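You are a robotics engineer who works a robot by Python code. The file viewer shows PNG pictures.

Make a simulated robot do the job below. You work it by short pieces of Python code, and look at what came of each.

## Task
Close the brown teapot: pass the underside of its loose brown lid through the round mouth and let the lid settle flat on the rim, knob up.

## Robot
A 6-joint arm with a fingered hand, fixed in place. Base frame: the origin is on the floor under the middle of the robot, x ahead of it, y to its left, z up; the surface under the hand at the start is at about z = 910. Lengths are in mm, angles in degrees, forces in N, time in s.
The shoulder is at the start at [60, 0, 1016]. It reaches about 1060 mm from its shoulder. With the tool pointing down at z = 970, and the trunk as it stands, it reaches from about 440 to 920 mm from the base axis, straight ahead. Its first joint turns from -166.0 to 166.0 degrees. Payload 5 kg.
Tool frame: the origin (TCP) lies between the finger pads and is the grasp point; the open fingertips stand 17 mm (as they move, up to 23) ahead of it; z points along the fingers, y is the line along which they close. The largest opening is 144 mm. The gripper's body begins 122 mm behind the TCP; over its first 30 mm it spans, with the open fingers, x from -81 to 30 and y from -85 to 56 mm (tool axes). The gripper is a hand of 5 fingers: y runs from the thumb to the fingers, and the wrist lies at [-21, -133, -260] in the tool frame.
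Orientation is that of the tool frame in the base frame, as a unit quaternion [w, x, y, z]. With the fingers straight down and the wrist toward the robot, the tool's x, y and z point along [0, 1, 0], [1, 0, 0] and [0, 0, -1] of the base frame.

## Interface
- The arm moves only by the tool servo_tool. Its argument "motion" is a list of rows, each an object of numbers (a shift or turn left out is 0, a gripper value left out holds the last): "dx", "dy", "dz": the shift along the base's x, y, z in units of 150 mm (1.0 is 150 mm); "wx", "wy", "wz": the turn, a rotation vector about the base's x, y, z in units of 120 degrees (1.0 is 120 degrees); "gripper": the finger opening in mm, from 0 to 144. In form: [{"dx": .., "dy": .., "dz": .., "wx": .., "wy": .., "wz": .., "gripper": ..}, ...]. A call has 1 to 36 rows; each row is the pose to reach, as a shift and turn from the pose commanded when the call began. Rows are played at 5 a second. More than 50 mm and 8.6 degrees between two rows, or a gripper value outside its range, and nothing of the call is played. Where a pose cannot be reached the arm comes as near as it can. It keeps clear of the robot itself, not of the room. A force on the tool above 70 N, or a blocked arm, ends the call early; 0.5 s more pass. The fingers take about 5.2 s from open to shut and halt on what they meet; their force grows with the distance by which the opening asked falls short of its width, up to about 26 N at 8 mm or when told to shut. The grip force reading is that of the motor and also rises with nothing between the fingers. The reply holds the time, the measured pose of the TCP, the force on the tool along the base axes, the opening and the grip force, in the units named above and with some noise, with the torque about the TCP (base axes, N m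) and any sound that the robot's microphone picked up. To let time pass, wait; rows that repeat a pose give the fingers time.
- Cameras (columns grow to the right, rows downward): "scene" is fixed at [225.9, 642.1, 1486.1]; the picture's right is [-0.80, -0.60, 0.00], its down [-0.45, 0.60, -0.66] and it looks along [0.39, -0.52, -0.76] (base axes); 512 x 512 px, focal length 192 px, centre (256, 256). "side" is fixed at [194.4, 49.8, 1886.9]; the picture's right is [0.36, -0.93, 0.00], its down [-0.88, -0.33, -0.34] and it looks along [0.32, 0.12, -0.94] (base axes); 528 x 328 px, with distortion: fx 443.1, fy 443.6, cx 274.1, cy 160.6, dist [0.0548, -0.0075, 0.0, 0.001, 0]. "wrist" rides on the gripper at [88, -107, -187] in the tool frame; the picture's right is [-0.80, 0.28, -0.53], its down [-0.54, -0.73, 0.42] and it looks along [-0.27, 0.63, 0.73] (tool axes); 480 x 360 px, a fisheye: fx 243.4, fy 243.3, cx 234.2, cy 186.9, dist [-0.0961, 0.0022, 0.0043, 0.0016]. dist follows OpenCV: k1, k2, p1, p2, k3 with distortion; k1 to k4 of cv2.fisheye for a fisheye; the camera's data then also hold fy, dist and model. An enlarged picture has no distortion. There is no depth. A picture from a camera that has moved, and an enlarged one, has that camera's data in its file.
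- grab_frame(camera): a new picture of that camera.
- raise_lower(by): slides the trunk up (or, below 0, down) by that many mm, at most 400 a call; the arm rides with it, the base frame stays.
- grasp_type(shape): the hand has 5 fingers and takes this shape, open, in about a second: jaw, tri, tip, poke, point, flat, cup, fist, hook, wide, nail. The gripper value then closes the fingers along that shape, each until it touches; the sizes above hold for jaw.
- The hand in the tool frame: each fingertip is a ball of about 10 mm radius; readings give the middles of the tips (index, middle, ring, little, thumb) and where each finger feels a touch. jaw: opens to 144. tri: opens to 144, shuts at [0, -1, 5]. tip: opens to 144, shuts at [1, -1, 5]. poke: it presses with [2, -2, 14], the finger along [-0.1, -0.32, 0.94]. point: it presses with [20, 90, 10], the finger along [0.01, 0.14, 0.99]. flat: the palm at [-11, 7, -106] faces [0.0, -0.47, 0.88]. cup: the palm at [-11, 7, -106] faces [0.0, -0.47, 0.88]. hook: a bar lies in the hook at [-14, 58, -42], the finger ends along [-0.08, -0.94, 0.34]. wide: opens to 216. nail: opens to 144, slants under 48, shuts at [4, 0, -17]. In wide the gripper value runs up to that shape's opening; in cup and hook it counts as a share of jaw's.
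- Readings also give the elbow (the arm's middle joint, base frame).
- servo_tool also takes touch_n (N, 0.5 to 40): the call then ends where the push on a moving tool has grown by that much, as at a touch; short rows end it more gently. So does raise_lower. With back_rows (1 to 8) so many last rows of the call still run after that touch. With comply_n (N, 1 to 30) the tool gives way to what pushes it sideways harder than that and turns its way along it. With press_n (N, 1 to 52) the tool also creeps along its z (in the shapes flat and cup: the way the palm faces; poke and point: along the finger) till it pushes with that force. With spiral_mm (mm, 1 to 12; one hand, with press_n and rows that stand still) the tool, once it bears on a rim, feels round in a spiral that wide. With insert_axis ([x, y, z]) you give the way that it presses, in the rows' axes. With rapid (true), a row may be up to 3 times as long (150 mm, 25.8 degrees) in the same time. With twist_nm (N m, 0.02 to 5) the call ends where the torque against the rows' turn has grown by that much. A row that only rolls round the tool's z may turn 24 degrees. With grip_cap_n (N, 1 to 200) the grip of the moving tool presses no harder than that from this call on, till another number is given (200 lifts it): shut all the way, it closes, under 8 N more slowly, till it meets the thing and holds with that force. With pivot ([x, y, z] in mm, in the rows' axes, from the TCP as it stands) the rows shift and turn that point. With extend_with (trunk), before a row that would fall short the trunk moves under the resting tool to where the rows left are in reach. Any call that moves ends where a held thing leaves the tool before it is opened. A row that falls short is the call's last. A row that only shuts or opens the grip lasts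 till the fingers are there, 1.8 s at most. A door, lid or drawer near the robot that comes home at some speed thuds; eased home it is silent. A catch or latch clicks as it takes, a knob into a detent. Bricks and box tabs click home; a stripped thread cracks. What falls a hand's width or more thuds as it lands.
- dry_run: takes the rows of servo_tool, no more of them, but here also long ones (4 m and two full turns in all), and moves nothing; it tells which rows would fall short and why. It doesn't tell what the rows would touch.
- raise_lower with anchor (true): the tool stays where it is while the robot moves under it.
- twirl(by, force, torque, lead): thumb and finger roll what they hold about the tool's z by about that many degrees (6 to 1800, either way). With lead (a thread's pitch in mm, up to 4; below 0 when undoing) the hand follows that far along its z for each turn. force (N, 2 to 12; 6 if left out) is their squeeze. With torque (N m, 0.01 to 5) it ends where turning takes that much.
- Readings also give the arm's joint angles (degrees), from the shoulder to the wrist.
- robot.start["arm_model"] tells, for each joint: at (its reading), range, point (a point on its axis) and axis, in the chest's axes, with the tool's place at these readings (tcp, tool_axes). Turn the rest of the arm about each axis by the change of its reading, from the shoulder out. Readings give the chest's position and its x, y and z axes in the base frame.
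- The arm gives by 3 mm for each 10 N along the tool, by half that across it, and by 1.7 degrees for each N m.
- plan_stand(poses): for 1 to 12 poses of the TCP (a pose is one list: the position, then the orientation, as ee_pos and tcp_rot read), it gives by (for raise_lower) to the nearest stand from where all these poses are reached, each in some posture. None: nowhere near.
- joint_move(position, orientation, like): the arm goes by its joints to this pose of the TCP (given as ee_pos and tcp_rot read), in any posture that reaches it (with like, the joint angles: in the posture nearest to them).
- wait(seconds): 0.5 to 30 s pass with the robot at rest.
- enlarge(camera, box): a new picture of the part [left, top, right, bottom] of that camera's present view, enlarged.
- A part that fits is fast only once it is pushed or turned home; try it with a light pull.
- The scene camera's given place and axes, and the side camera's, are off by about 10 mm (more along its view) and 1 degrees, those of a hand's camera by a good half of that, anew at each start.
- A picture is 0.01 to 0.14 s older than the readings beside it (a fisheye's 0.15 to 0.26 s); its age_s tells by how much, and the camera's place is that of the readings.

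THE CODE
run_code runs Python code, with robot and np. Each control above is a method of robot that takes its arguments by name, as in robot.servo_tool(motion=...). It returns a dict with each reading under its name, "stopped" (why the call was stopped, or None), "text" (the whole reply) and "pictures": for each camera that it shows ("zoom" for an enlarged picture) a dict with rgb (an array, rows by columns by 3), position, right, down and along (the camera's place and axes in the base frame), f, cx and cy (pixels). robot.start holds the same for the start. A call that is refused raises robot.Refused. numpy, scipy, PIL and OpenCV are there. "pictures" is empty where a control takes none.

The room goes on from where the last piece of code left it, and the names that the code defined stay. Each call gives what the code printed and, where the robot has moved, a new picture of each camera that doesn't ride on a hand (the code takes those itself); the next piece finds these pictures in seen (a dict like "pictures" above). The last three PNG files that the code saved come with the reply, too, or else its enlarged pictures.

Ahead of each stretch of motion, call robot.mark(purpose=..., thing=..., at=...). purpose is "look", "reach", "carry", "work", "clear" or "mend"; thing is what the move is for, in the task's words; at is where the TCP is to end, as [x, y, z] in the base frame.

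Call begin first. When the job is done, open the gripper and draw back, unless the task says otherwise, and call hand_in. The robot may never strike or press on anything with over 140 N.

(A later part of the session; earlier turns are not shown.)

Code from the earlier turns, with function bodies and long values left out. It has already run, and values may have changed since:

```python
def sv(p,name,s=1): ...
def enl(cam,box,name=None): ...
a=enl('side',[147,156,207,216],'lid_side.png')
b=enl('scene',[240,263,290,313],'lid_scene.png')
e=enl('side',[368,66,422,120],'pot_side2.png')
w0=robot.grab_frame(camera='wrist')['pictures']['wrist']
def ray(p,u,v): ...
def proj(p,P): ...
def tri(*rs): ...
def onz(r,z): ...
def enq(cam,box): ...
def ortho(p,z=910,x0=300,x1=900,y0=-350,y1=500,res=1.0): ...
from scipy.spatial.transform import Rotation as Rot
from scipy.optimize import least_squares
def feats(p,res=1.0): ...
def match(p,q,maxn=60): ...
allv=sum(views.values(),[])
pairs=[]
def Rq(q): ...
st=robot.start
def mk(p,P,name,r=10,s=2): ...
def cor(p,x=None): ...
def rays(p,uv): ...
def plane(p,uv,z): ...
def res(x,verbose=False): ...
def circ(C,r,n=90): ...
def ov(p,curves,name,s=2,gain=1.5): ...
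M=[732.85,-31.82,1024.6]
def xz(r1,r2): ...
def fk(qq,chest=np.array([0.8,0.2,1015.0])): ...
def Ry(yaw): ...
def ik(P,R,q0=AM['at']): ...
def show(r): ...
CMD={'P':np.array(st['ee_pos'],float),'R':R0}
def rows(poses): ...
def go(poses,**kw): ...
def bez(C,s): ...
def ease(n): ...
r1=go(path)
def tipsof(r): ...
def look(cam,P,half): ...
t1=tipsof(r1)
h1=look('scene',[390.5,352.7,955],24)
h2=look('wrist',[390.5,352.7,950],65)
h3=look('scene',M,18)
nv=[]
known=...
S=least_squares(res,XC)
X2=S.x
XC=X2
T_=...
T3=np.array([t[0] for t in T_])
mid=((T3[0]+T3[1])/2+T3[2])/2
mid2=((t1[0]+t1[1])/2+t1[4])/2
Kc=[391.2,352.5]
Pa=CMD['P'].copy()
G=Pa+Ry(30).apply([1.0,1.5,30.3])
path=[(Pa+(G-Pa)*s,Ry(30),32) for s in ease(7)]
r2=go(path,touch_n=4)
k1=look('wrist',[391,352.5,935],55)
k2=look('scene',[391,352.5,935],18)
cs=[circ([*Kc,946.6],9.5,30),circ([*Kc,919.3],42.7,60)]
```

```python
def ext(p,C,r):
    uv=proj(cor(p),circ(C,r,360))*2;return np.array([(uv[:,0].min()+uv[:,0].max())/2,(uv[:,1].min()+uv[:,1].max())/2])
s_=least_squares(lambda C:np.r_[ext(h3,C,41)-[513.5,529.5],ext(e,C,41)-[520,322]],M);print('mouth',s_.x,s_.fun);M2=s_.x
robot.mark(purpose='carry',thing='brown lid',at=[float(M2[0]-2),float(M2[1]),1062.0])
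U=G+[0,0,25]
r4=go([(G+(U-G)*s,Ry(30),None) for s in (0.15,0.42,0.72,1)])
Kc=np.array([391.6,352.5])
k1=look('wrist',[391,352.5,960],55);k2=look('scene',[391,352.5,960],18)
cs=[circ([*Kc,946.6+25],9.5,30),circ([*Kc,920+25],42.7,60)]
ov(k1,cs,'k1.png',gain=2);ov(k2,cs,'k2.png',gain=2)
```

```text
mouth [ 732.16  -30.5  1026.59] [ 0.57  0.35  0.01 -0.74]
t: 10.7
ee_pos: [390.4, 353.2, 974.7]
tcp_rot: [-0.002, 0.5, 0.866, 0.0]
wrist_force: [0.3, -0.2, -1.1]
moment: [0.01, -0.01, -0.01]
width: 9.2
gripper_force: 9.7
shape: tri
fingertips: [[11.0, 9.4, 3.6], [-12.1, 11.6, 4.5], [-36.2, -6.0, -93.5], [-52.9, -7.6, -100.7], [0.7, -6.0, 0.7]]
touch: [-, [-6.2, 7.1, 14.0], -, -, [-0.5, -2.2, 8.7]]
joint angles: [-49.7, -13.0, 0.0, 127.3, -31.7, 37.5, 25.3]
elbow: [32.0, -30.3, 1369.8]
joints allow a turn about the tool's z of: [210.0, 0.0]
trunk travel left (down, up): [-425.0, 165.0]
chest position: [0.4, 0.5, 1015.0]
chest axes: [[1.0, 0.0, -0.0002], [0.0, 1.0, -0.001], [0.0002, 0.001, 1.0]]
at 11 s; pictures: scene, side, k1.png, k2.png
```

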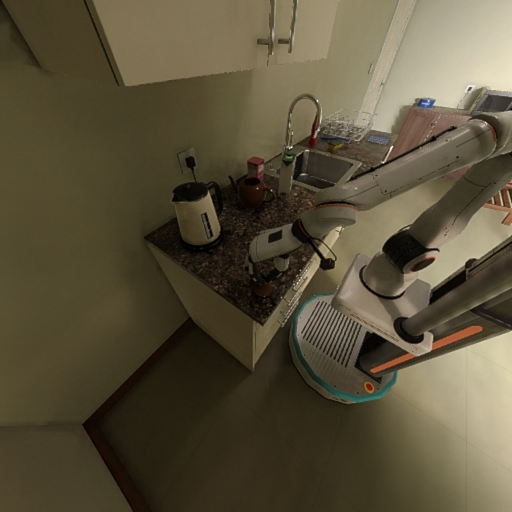

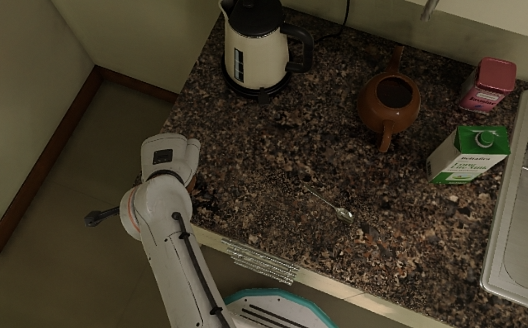

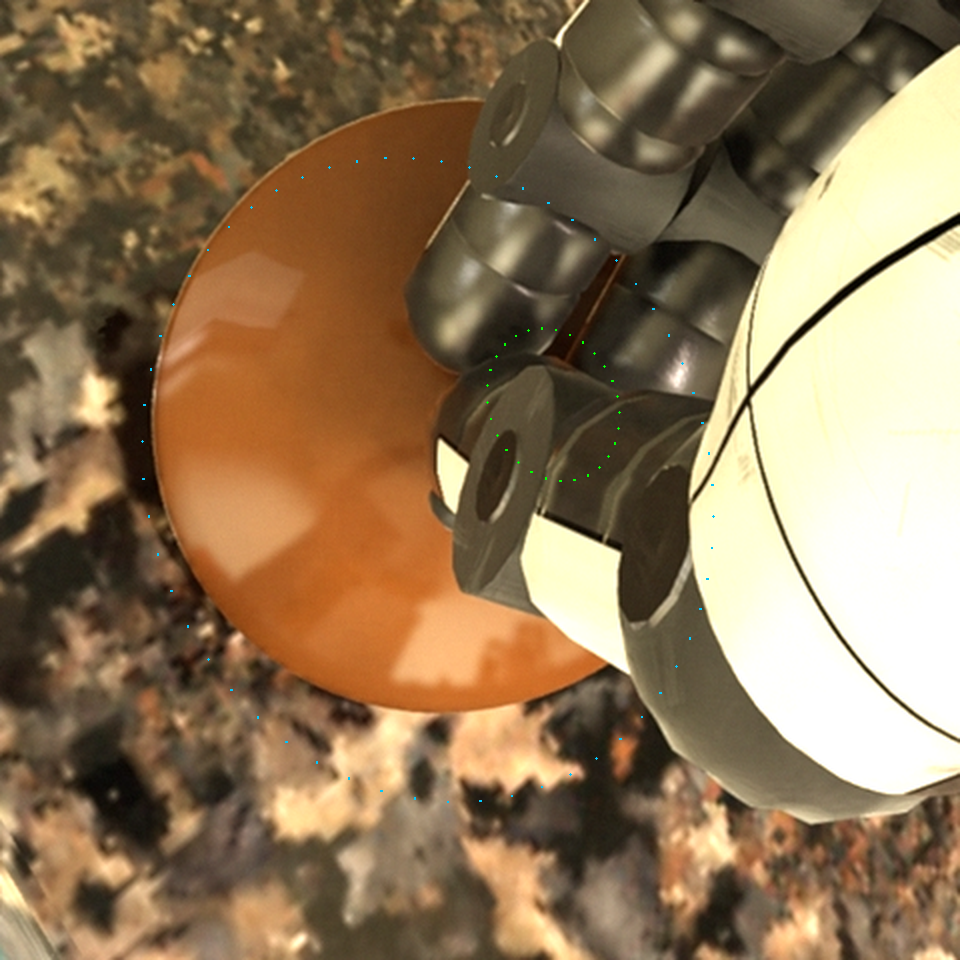

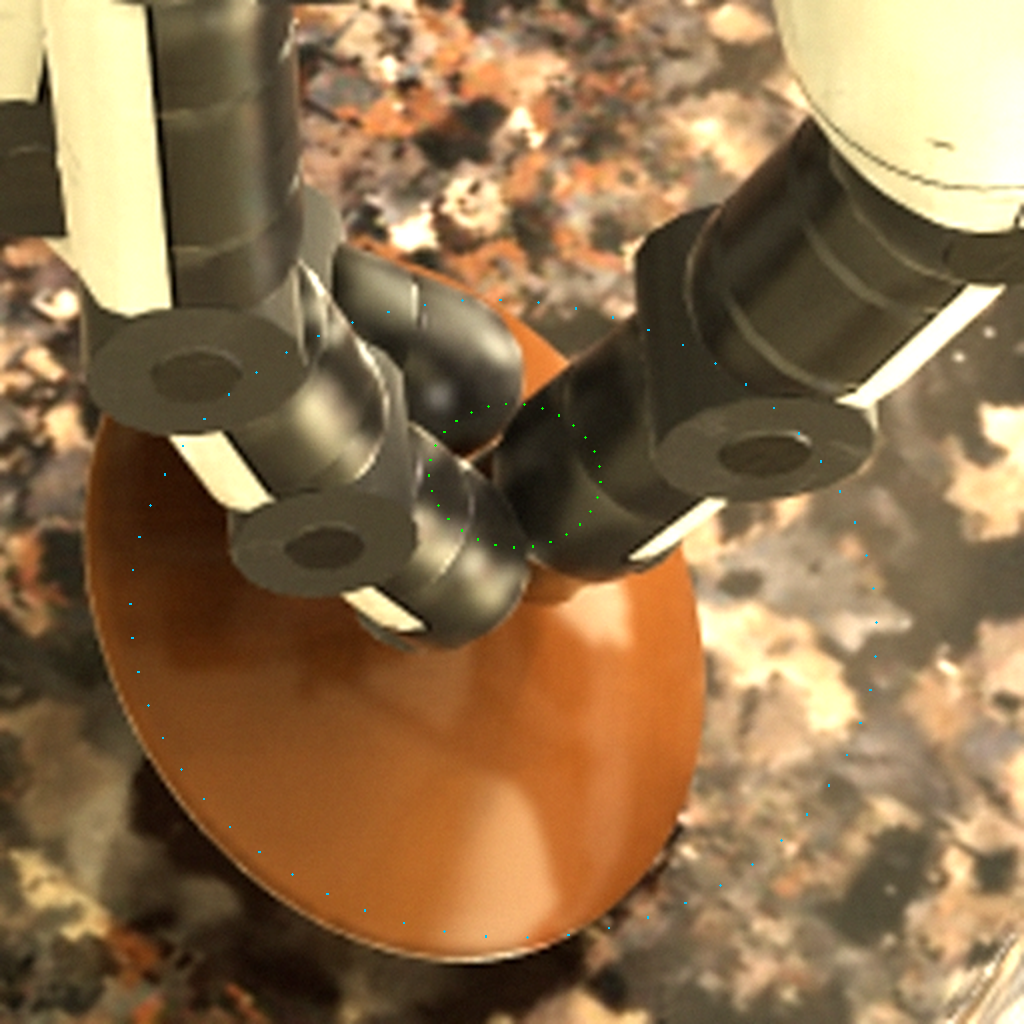

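```python
def fitlid(obs,x0,r=42.8):
    def f(x):
        n=Rot.from_rotvec(np.radians([x[3],x[4],0])).apply([0,0,1]);out=[]
        for p,uv in obs:
            q=cor(p);D=rays(q,np.array(uv,float)/2);t=((x[:3]-q['position'])@n)/(D@n)
            out.append(np.linalg.norm(q['position']+D*t[:,None]-x[:3],axis=1)-r)
        return np.concatenate(out)
    s=least_squares(f,x0);n=Rot.from_rotvec(np.radians([s.x[3],s.x[4],0])).apply([0,0,1])
    print('lid',s.x,'n',n,'tilt',np.degrees(np.arccos(n[2])),'rms',np.sqrt(np.mean(s.fun**2)));return s.x,n
xl,n=fitlid([(k2,[(105,420),(86,520),(100,650),(150,770),(230,868),(330,932),(470,962),(600,915),(680,810),(705,680),(685,550),(565,355),(500,305),(360,243)]),
 (k1,[(480,98),(380,113),(290,155),(200,250),(160,350),(153,430),(180,550),(260,650),(350,698),(450,712),(540,695),(605,665)])],[400,355,938,10,-20])
print('n tool',Ry(30).inv().apply(n),'lowest rim z',xl[2]-42.8*np.hypot(n[0],n[1]))
kn=xl[:3]+n*27;print('knob',kn,'tool',Ry(30).inv().apply(kn-np.array(r4['ee_pos'])))
k3=look('side',[391,352.5,940],30);ov(k3,[],'k3.png',gain=2)
k4=look('scene',[391,352.5,945],22);ov(k4,[],'k4.png',gain=1.5)
k5=look('wrist',[391,352.5,945],65);ov(k5,[],'k5.png',gain=1.5)
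```

```text
lid [402.16 356.47 940.55   9.86 -31.89] n [-0.53 -0.16  0.84] tilt 33.38203451635245 rms 0.6577717297270249
n tool [ 0.12 -0.54 -0.84] lowest rim z 916.9973223385398
knob [387.97 352.09 963.09] tool [ 0.25 -2.66 11.61]
at 11 s; pictures: k3.png, k4.png, k5.png
```

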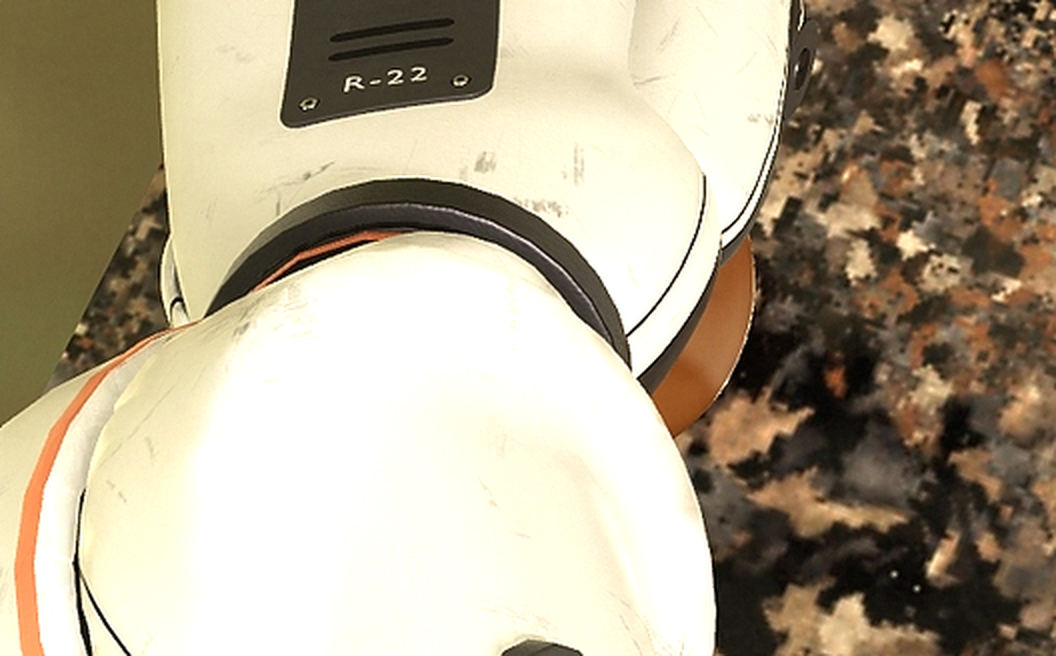

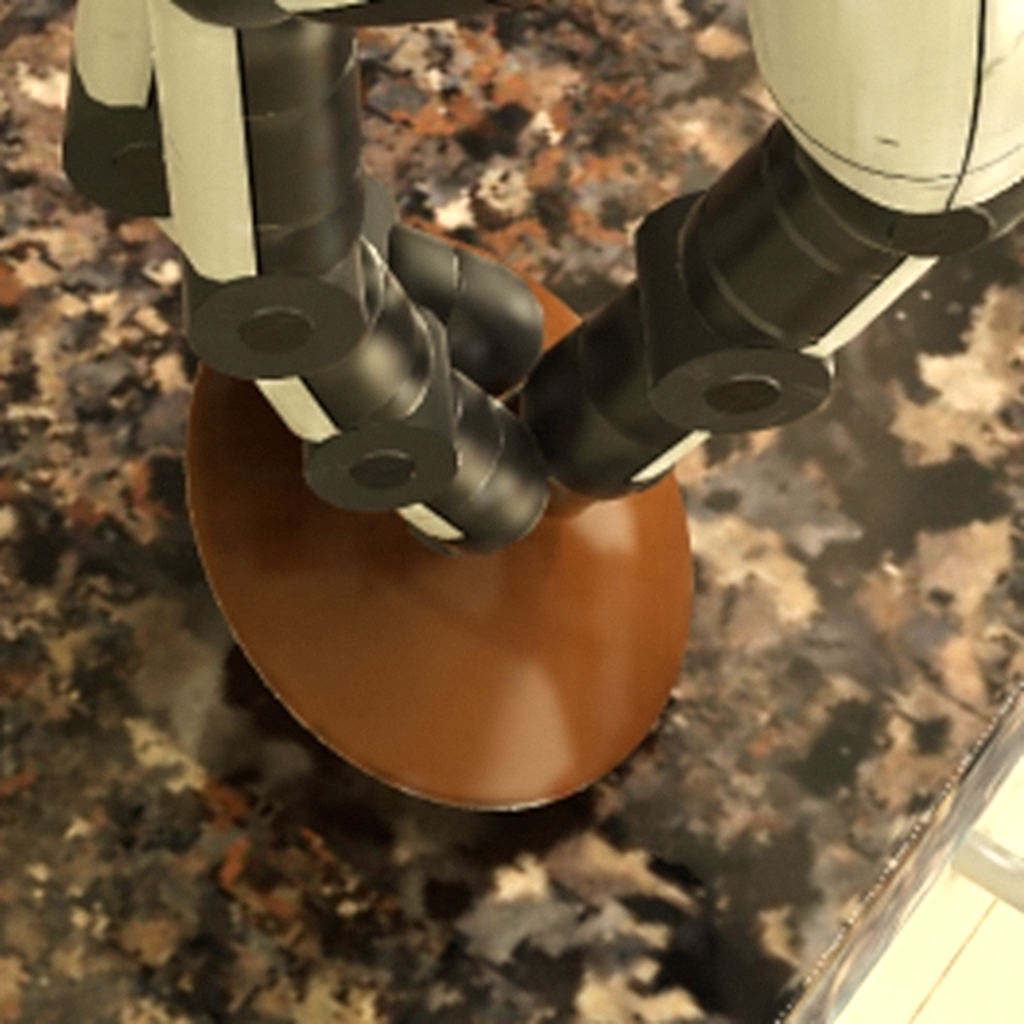

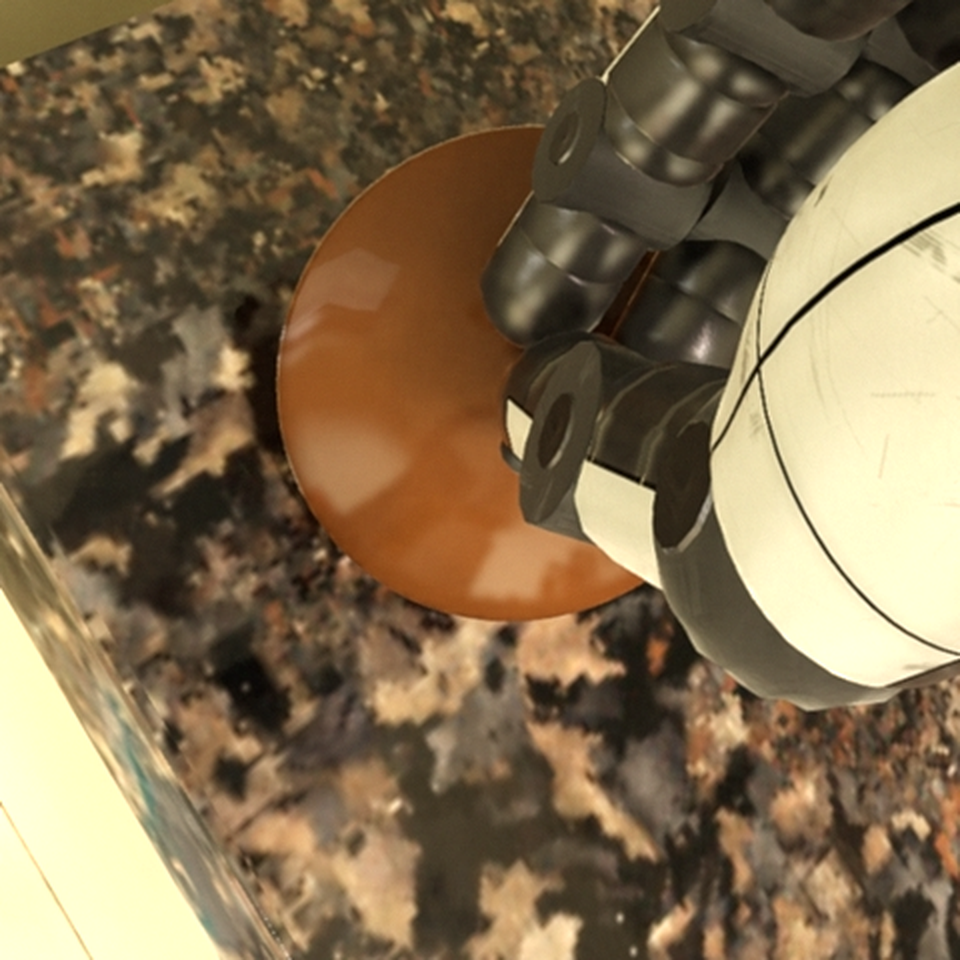

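```python
u=-np.array([n[0],n[1],0]);u/=np.linalg.norm(u)
Pb=CMD['P'].copy()
a0=np.arctan2(49.5,11.7);Rr=50.9
path=[]
for s in (0.15,0.4,0.65,0.88,1):
    an=a0-np.radians(26)*s
    path.append((Pb+u*Rr*(np.cos(an)-np.cos(a0))+np.array([0,0,Rr*(np.sin(an)-np.sin(a0))-2.5*min(1,s*2.5)]),Ry(30),None))
print([p[0] for p in path])
robot.mark(purpose='mend',thing='brown lid',at=[float(x) for x in path[-1][0]])
r5=go(path,touch_n=4)
r6=go([(CMD['P'].copy(),CMD['R'],34)])
k4=look('scene',[405,357,935],22);ov(k4,[],'k4.png',gain=1.5)
k5=look('wrist',[405,357,935],65);ov(k5,[],'k5.png',gain=1.5)
```

```text
[array([392.87, 354.71, 972.85]), array([398.04, 356.31, 969.27]), array([402.95, 357.83, 966.66]), array([407.2 , 359.14, 963.75]), array([409.29, 359.79, 962.05])]
t: 12.1
ee_pos: [398.2, 357.9, 971.0]
tcp_rot: [-0.002, 0.5, 0.866, 0.0]
wrist_force: [0.2, -0.5, -0.7]
moment: [0.0, 0.0, -0.03]
width: 4.4
gripper_force: 10.0
shape: tri
fingertips: [[12.3, 8.7, 5.1], [-13.0, 10.1, 4.3], [-35.8, -7.0, -90.8], [-52.4, -9.3, -98.1], [1.3, -5.4, 2.0]]
joint angles: [-49.0, -11.3, 0.0, 126.4, -31.3, 36.4, 25.1]
elbow: [40.8, -21.7, 1370.2]
joints allow a turn about the tool's z of: [210.0, 0.0]
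trunk travel left (down, up): [-425.0, 165.0]
chest position: [0.4, 0.5, 1015.0]
chest axes: [[1.0, 0.0, -0.0002], [0.0, 1.0, -0.0011], [0.0002, 0.0011, 1.0]]
stopped in row 4: the force on the tool changed by as much as was asked; the commanded pose now lies on the row's line, as far along as the tool got
t: 13.2
ee_pos: [397.9, 355.7, 968.9]
tcp_rot: [-0.002, 0.5, 0.866, 0.0]
wrist_force: [0.5, -0.3, -0.3]
mean force: [-0.18, 0.21, -0.02]
moment: [0.0, -0.01, -0.03]
width: 32.6
gripper_force: 0.1
shape: tri
fingertips: [[13.2, 26.6, 5.5], [-11.8, 27.6, 5.4], [-34.6, -9.8, -79.6], [-51.8, -12.3, -88.0], [-0.4, -28.1, 5.1]]
joint angles: [-49.0, -11.4, 0.0, 126.6, -31.2, 36.3, 25.1]
elbow: [40.7, -23.7, 1369.7]
joints allow a turn about the tool's z of: [210.0, 0.0]
trunk travel left (down, up): [-425.0, 165.0]
chest position: [0.4, 0.5, 1015.0]
chest axes: [[1.0, 0.0, -0.0002], [0.0, 1.0, -0.0011], [0.0002, 0.0011, 1.0]]
at 13 s; pictures: scene, side, k4.png, k5.png
```

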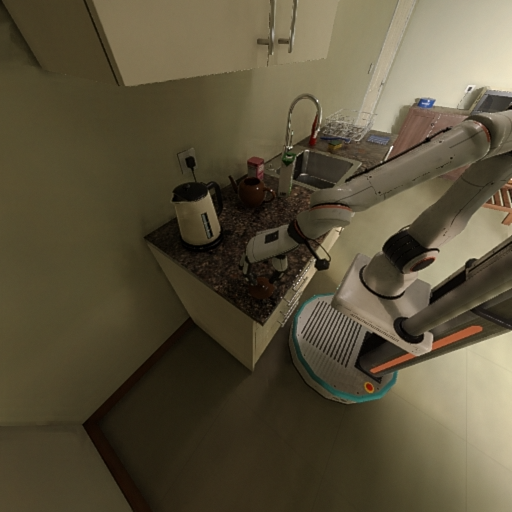

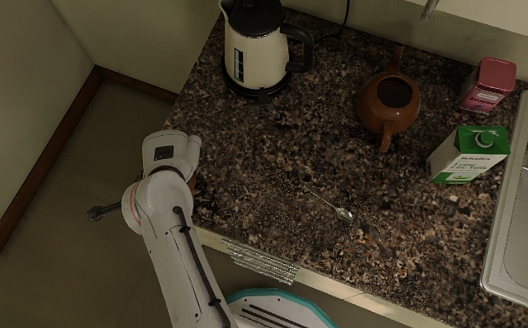

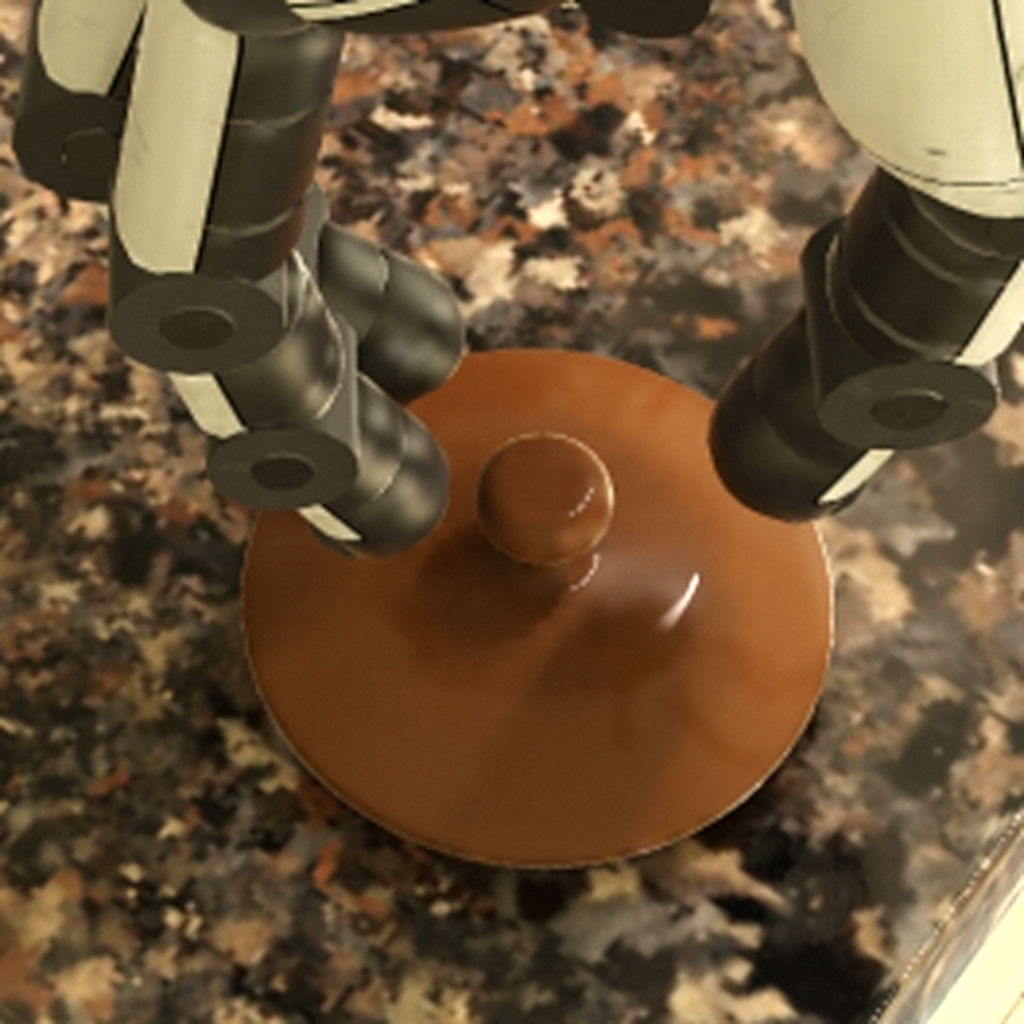

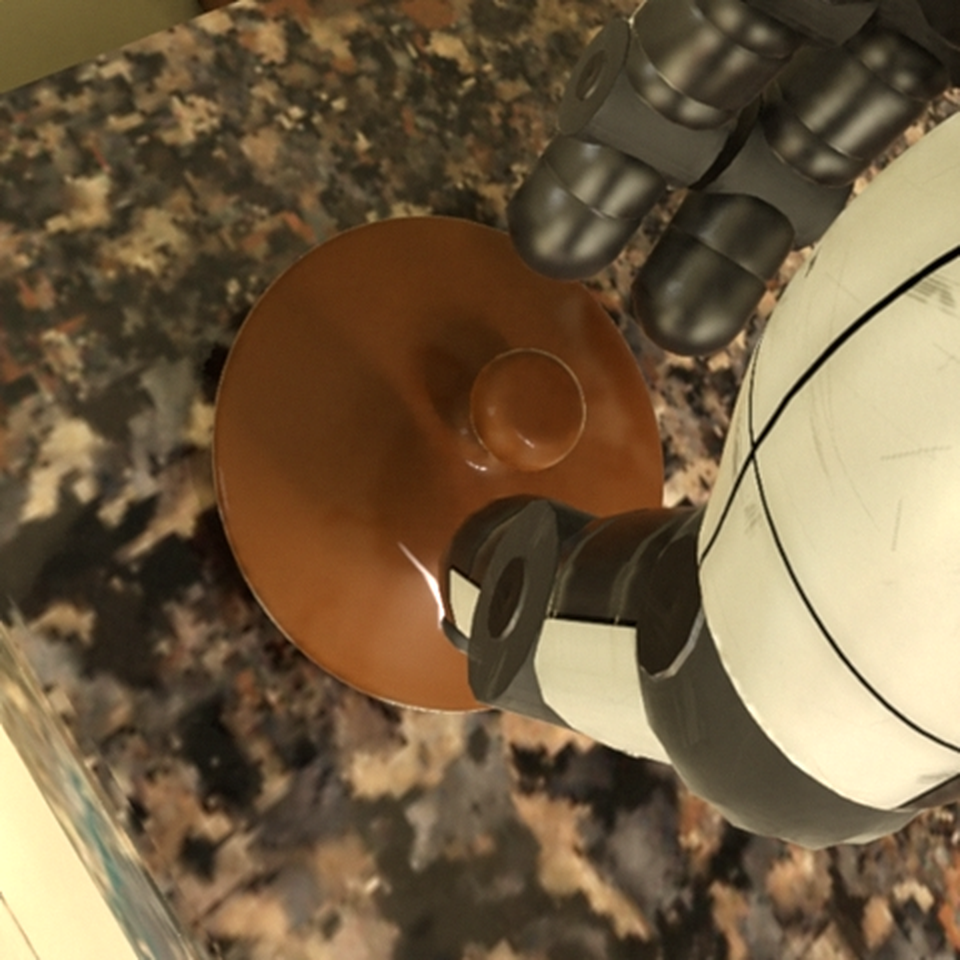

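```python
kk=tri(ray(cor(k4),545.5/2,498/2),ray(cor(k5),528/2,410/2));print(kk)
xl,n=fitlid([(k4,[(257,515),(243,600),(262,700),(330,795),(420,848),(540,869),(660,850),(770,775),(833,640),(817,525),(700,402),(620,362),(540,348),(470,353)]),
 (k5,[(505,233),(425,215),(330,238),(250,310),(213,440),(235,560),(300,660),(400,708),(480,710),(662,480),(645,380),(600,300)])],[400,355,920,0,0])
T_=[tri(ray(cor(k4),u_/2,v/2),ray(cor(k5),u2/2,v2/2)) for (u_,v,u2,v2) in ((378,483,568,218),(394,330,694,294),(786,443,516,570))]
for t in T_: print(t)
T3=np.array([t[0] for t in T_]);mid=((T3[0]+T3[1])/2+T3[2])/2
print('mid',mid,'knob rel (tool)',Ry(30).inv().apply(kk[0]-mid))
t6=tipsof(r6);mid2=((t6[0]+t6[1])/2+t6[4])/2
print('mid read',mid2,Ry(30).inv().apply(kk[0]-mid2))
def tcpcam(p):
    Rc=np.stack([p['right'],p['down'],p['along']],1)
    R00=np.stack([w0['right'],w0['down'],w0['along']],1)
    return p['position']+Rc@R00.T@(np.array([569.0,163.8,1111.4])-w0['position'])
print('tcp from cam',tcpcam(k5),r6['ee_pos'],'| earlier',tcpcam(h2),r1['ee_pos'],tcpcam(k1),r4['ee_pos'])
```

```text
(array([400.37, 358.41, 948.47]), [np.float64(0.5162134180366925), np.float64(0.5162134180367407)])
lid [400.62 358.46 921.9   -0.32  -0.92] n [-0.02  0.01  1.  ] tilt 0.970178501379764 rms 0.49503670020890717
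(array([413.17, 380.54, 967.78]), [np.float64(0.580567694647201), np.float64(0.5805676946472001)])
(array([426.28, 359.32, 967.96]), [np.float64(0.5302570076509828), np.float64(0.5302570076510195)])
(array([372.12, 343.13, 969.3 ]), [np.float64(0.5953222392314818), np.float64(0.5953222392316639)])
mid [395.92 356.53 968.59] knob rel (tool) [-0.59  4.79 20.12]
mid read [397.37 355.59 963.63] [ 0.95  4.   15.16]
tcp from cam [398.97 354.79 971.21] [397.9, 355.7, 968.9] | earlier [390.54 348.75 980.  ] [389.2, 348.8, 979.0] [390.45 351.88 975.21] [390.4, 353.2, 974.7]
at 13 s; pictures: none, as the robot has not moved
```

```python
def Rt(yaw,tilt): return Ry(yaw)*Rot.from_euler('x',tilt,degrees=True)
CMD['R']=Ry(30)
Pa=CMD['P'].copy()
path=[]
for s,dz in ((0.4,2),(0.8,6),(1,10.5),(1,15),(1,18.5),(1,21),(1,22.5),(1,24),(1,25.5),(1,27),(1,28.5)):
    path.append((Pa+Ry(30).apply([0.0*s,2.0*s,dz]),Rt(30,-3*s),26))
robot.mark(purpose='mend',thing='brown lid',at=[float(x) for x in path[-3][0]])
r7=go(path,touch_n=2)
k4=look('scene',[400.5,358.4,940],14);ov(k4,[],'k4.png',gain=1.8)
k5=look('wrist',[400.5,358.4,940],45);ov(k5,[],'k5.png',gain=1.8);print(tcpcam(k5))
```

```text
t: 16.1
ee_pos: [400.3, 355.8, 945.6]
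tcp_rot: [0.012, 0.5, 0.865, 0.024]
wrist_force: [0.3, 0.4, 0.2]
moment: [0.01, -0.02, 0.0]
width: 27.2
gripper_force: 0.2
shape: tri
fingertips: [[11.7, 22.1, 5.1], [-12.0, 23.3, 6.2], [-34.6, -9.8, -79.6], [-51.8, -12.3, -88.0], [-0.2, -24.0, 4.9]]
touch: [-, [-6.0, 20.7, 17.6], -, -, -]
joint angles: [-49.6, -11.2, 0.0, 131.3, -38.2, 28.5, 36.6]
elbow: [37.5, -24.8, 1368.7]
joints allow a turn about the tool's z of: [200.0, 0.0]
trunk travel left (down, up): [-425.0, 165.0]
chest position: [0.4, 0.5, 1015.0]
chest axes: [[1.0, 0.0, -0.0002], [0.0, 1.0, -0.001], [0.0002, 0.001, 1.0]]
stopped in row 11: the force on the tool changed by as much as was asked; the commanded pose now lies on the row's line, as far along as the tool got
[399.83 353.57 946.82]
at 16 s; pictures: scene, side, k4.png, k5.png
```

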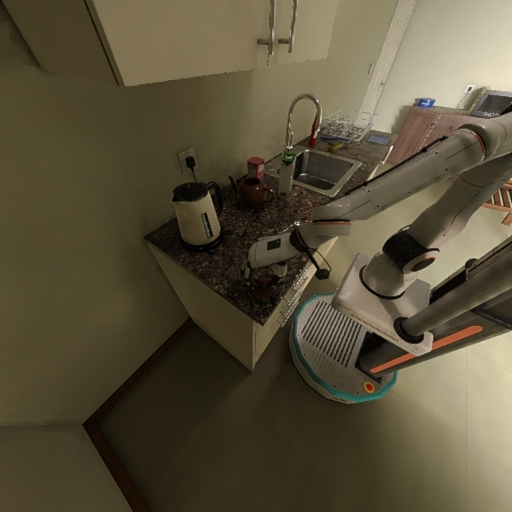

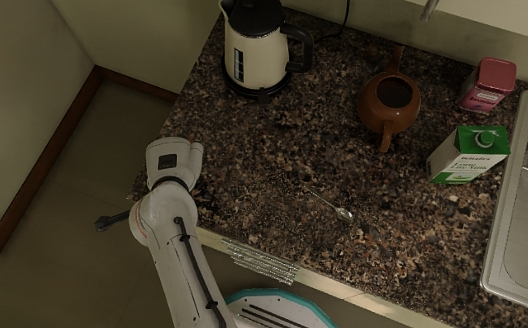

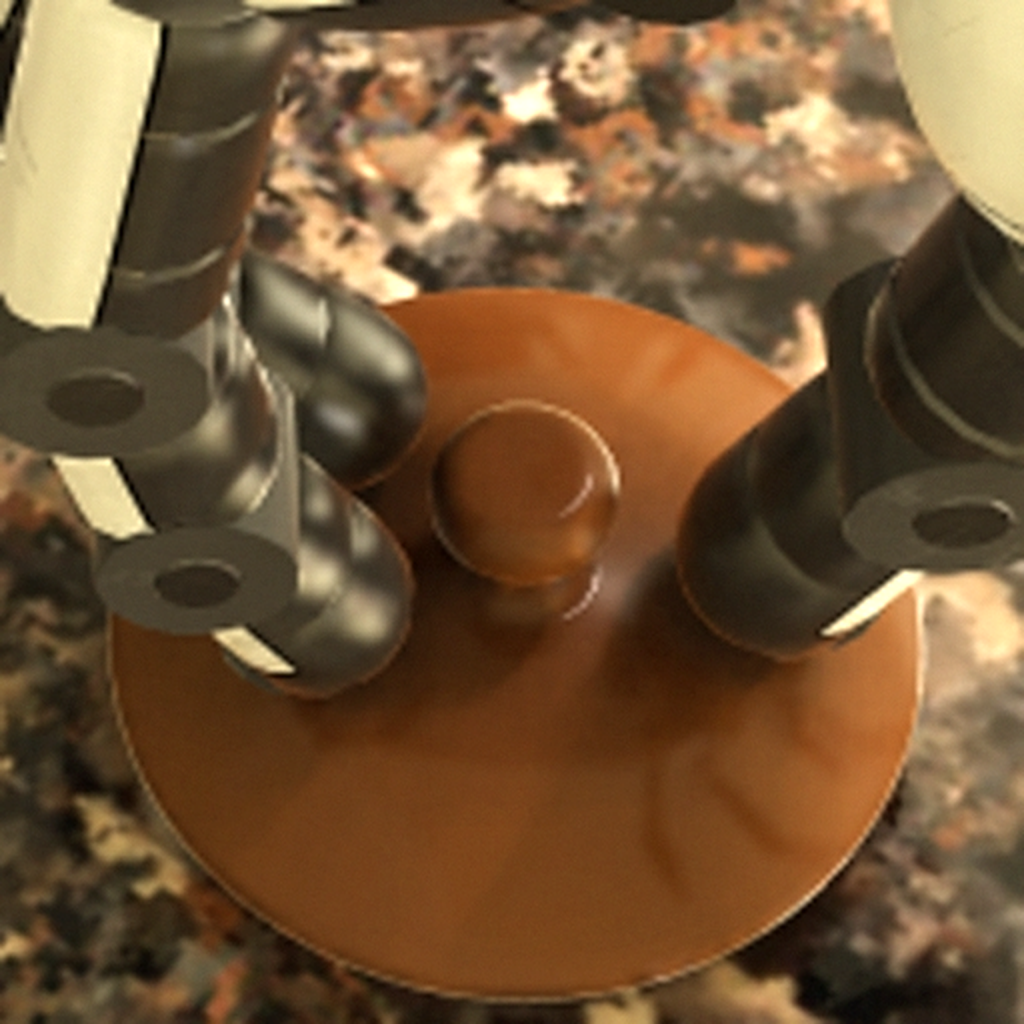

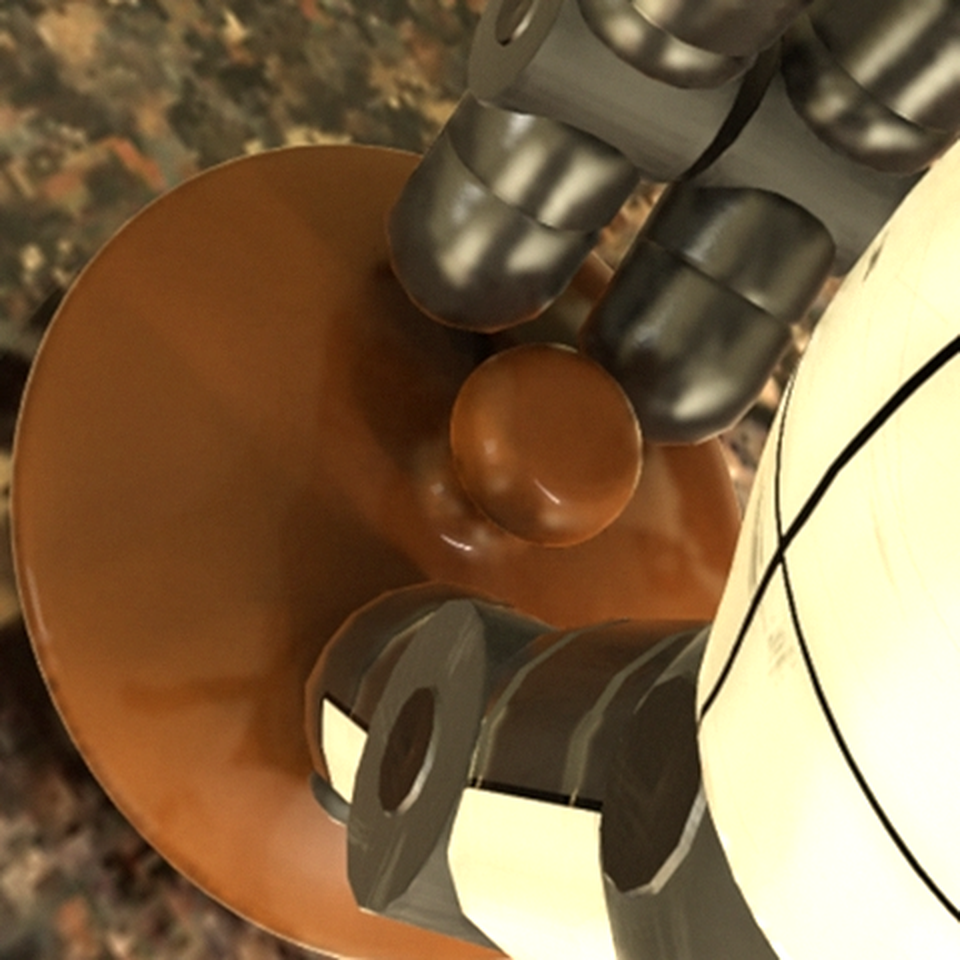

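```python
kk=tri(ray(cor(k4),526/2,492/2),ray(cor(k5),546/2,445/2));print(kk)
T_=[tri(ray(cor(k4),u_/2,v/2),ray(cor(k5),u2/2,v2/2)) for (u_,v,u2,v2) in ((313,598,480,238),(328,390,680,350),(782,553,430,700))]
for t in T_: print(Ry(30).inv().apply(t[0]-kk[0]),t[1])
print(Ry(30).inv().apply(tipsof(r7)[[0,1,4]]-kk[0]))
```

```text
(array([401.88, 356.3 , 945.13]), [np.float64(0.16733967128796515), np.float64(0.16733967128802568)])
[11.91 20.46  5.24] [np.float64(0.2574134000954567), np.float64(0.2574134000954827)]
[-13.27  21.82   4.9 ] [np.float64(0.07209963790217687), np.float64(0.07209963790209878)]
[  1.07 -26.53   4.6 ] [np.float64(0.0006071039153141623), np.float64(0.0006071039153461436)]
[[ 12.05  20.73   3.4 ]
 [-11.65  21.97   4.51]
 [  0.2  -25.32   5.71]]
at 16 s; pictures: none, as the robot has not moved
```

```python
CMD['R']=Rt(30,-3)
G=CMD['P'].copy()
robot.mark(purpose='mend',thing='brown lid',at=[float(x) for x in G])
r8=go([(G,CMD['R'],0)]*3,grip_cap_n=6)
k4=look('scene',[400.5,358.4,940],14);ov(k4,[],'k4.png',gain=1.8)
k5=look('wrist',[400.5,358.4,935],50);ov(k5,[],'k5.png',gain=1.8);print(tcpcam(k5))
```

```text
t: 18.4
ee_pos: [400.0, 356.9, 946.8]
tcp_rot: [0.014, 0.5, 0.866, 0.025]
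wrist_force: [-0.6, -0.8, 4.7]
mean force: [0.02, -0.23, 3.89]
moment: [-0.03, -0.08, -0.01]
width: 8.3
gripper_force: 6.6
shape: tri
fingertips: [[11.4, 10.2, 5.7], [-12.3, 11.3, 5.5], [-34.0, -8.9, -89.7], [-52.2, -9.2, -98.2], [0.8, -23.2, 5.0]]
touch: [[7.0, 3.2, 4.1], [-6.3, 6.7, 15.7], -, -, [0.2, -15.1, 5.0]]
joint angles: [-49.8, -11.3, 0.0, 131.1, -38.5, 28.8, 36.9]
elbow: [42.2, -25.2, 1370.7]
joints allow a turn about the tool's z of: [200.0, 0.0]
trunk travel left (down, up): [-425.0, 165.0]
chest position: [-0.4, 1.4, 1015.2]
chest axes: [[1.0, 0.0, 0.0001], [0.0, 1.0, -0.0009], [-0.0001, 0.0009, 1.0]]
[400.24 355.47 948.68]
at 18 s; pictures: scene, side, k4.png, k5.png
```

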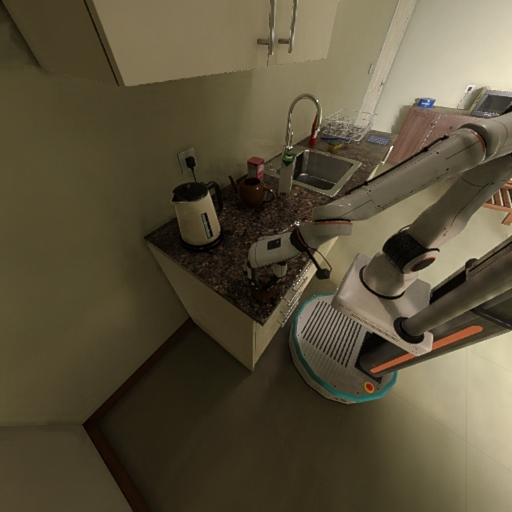

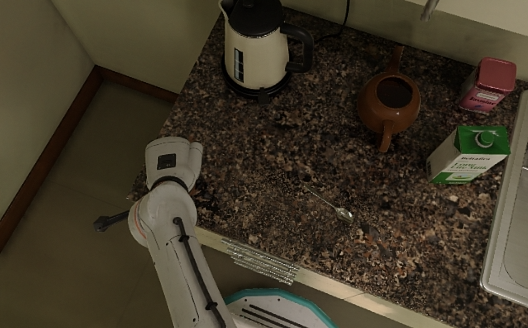

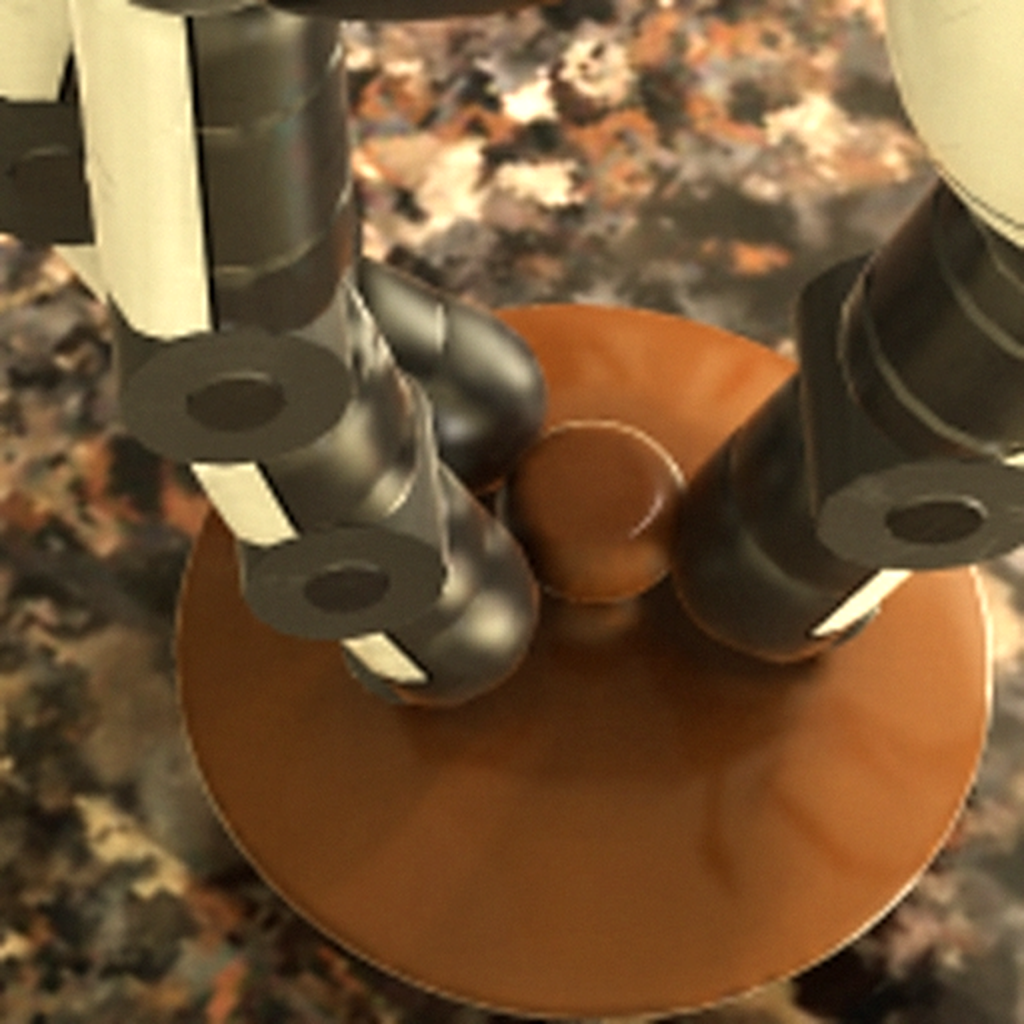

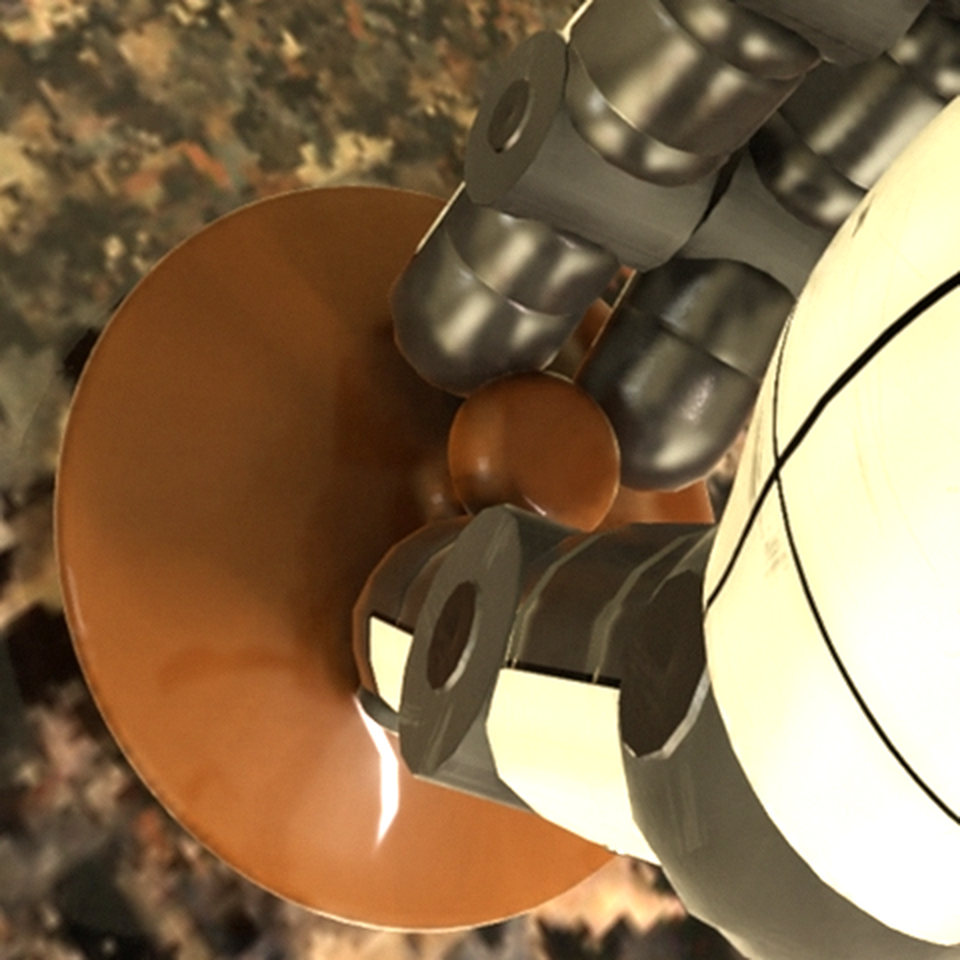

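```python
robot.mark(purpose='carry',thing='brown lid',at=[float(M2[0]+4),float(M2[1]),1056.0])
r9=go([(G+[0,0,dz],CMD['R'],None) for dz in (3,8,14,20,24)])
k4=look('scene',[395,354,960],16);ov(k4,[],'k4.png',gain=1.8)
k5=look('wrist',[395,354,955],52);ov(k5,[],'k5.png',gain=1.8);print(tcpcam(k5))
```

```text
t: 19.8
ee_pos: [399.2, 355.9, 967.6]
tcp_rot: [0.013, 0.499, 0.866, 0.024]
wrist_force: [-0.1, -1.2, -1.4]
moment: [0.03, -0.02, 0.03]
width: 8.3
gripper_force: 5.9
shape: tri
fingertips: [[11.4, 10.2, 5.7], [-13.2, 11.0, 6.5], [-36.4, -6.0, -91.6], [-53.0, -7.6, -98.7], [-0.2, -21.2, 3.8]]
touch: [[5.7, 5.3, 5.0], [-7.6, 4.6, 10.4], -, -, [-0.9, -16.0, 6.9]]
joint angles: [-49.7, -12.8, 0.0, 129.3, -35.7, 32.3, 31.9]
elbow: [34.1, -30.5, 1370.0]
joints allow a turn about the tool's z of: [200.0, 0.0]
trunk travel left (down, up): [-425.0, 165.0]
chest position: [-0.1, 1.6, 1015.2]
chest axes: [[1.0, 0.0, -0.0002], [0.0, 1.0, -0.0011], [0.0002, 0.0011, 1.0]]
[398.26 355.87 968.65]
at 20 s; pictures: scene, side, k4.png, k5.png
```

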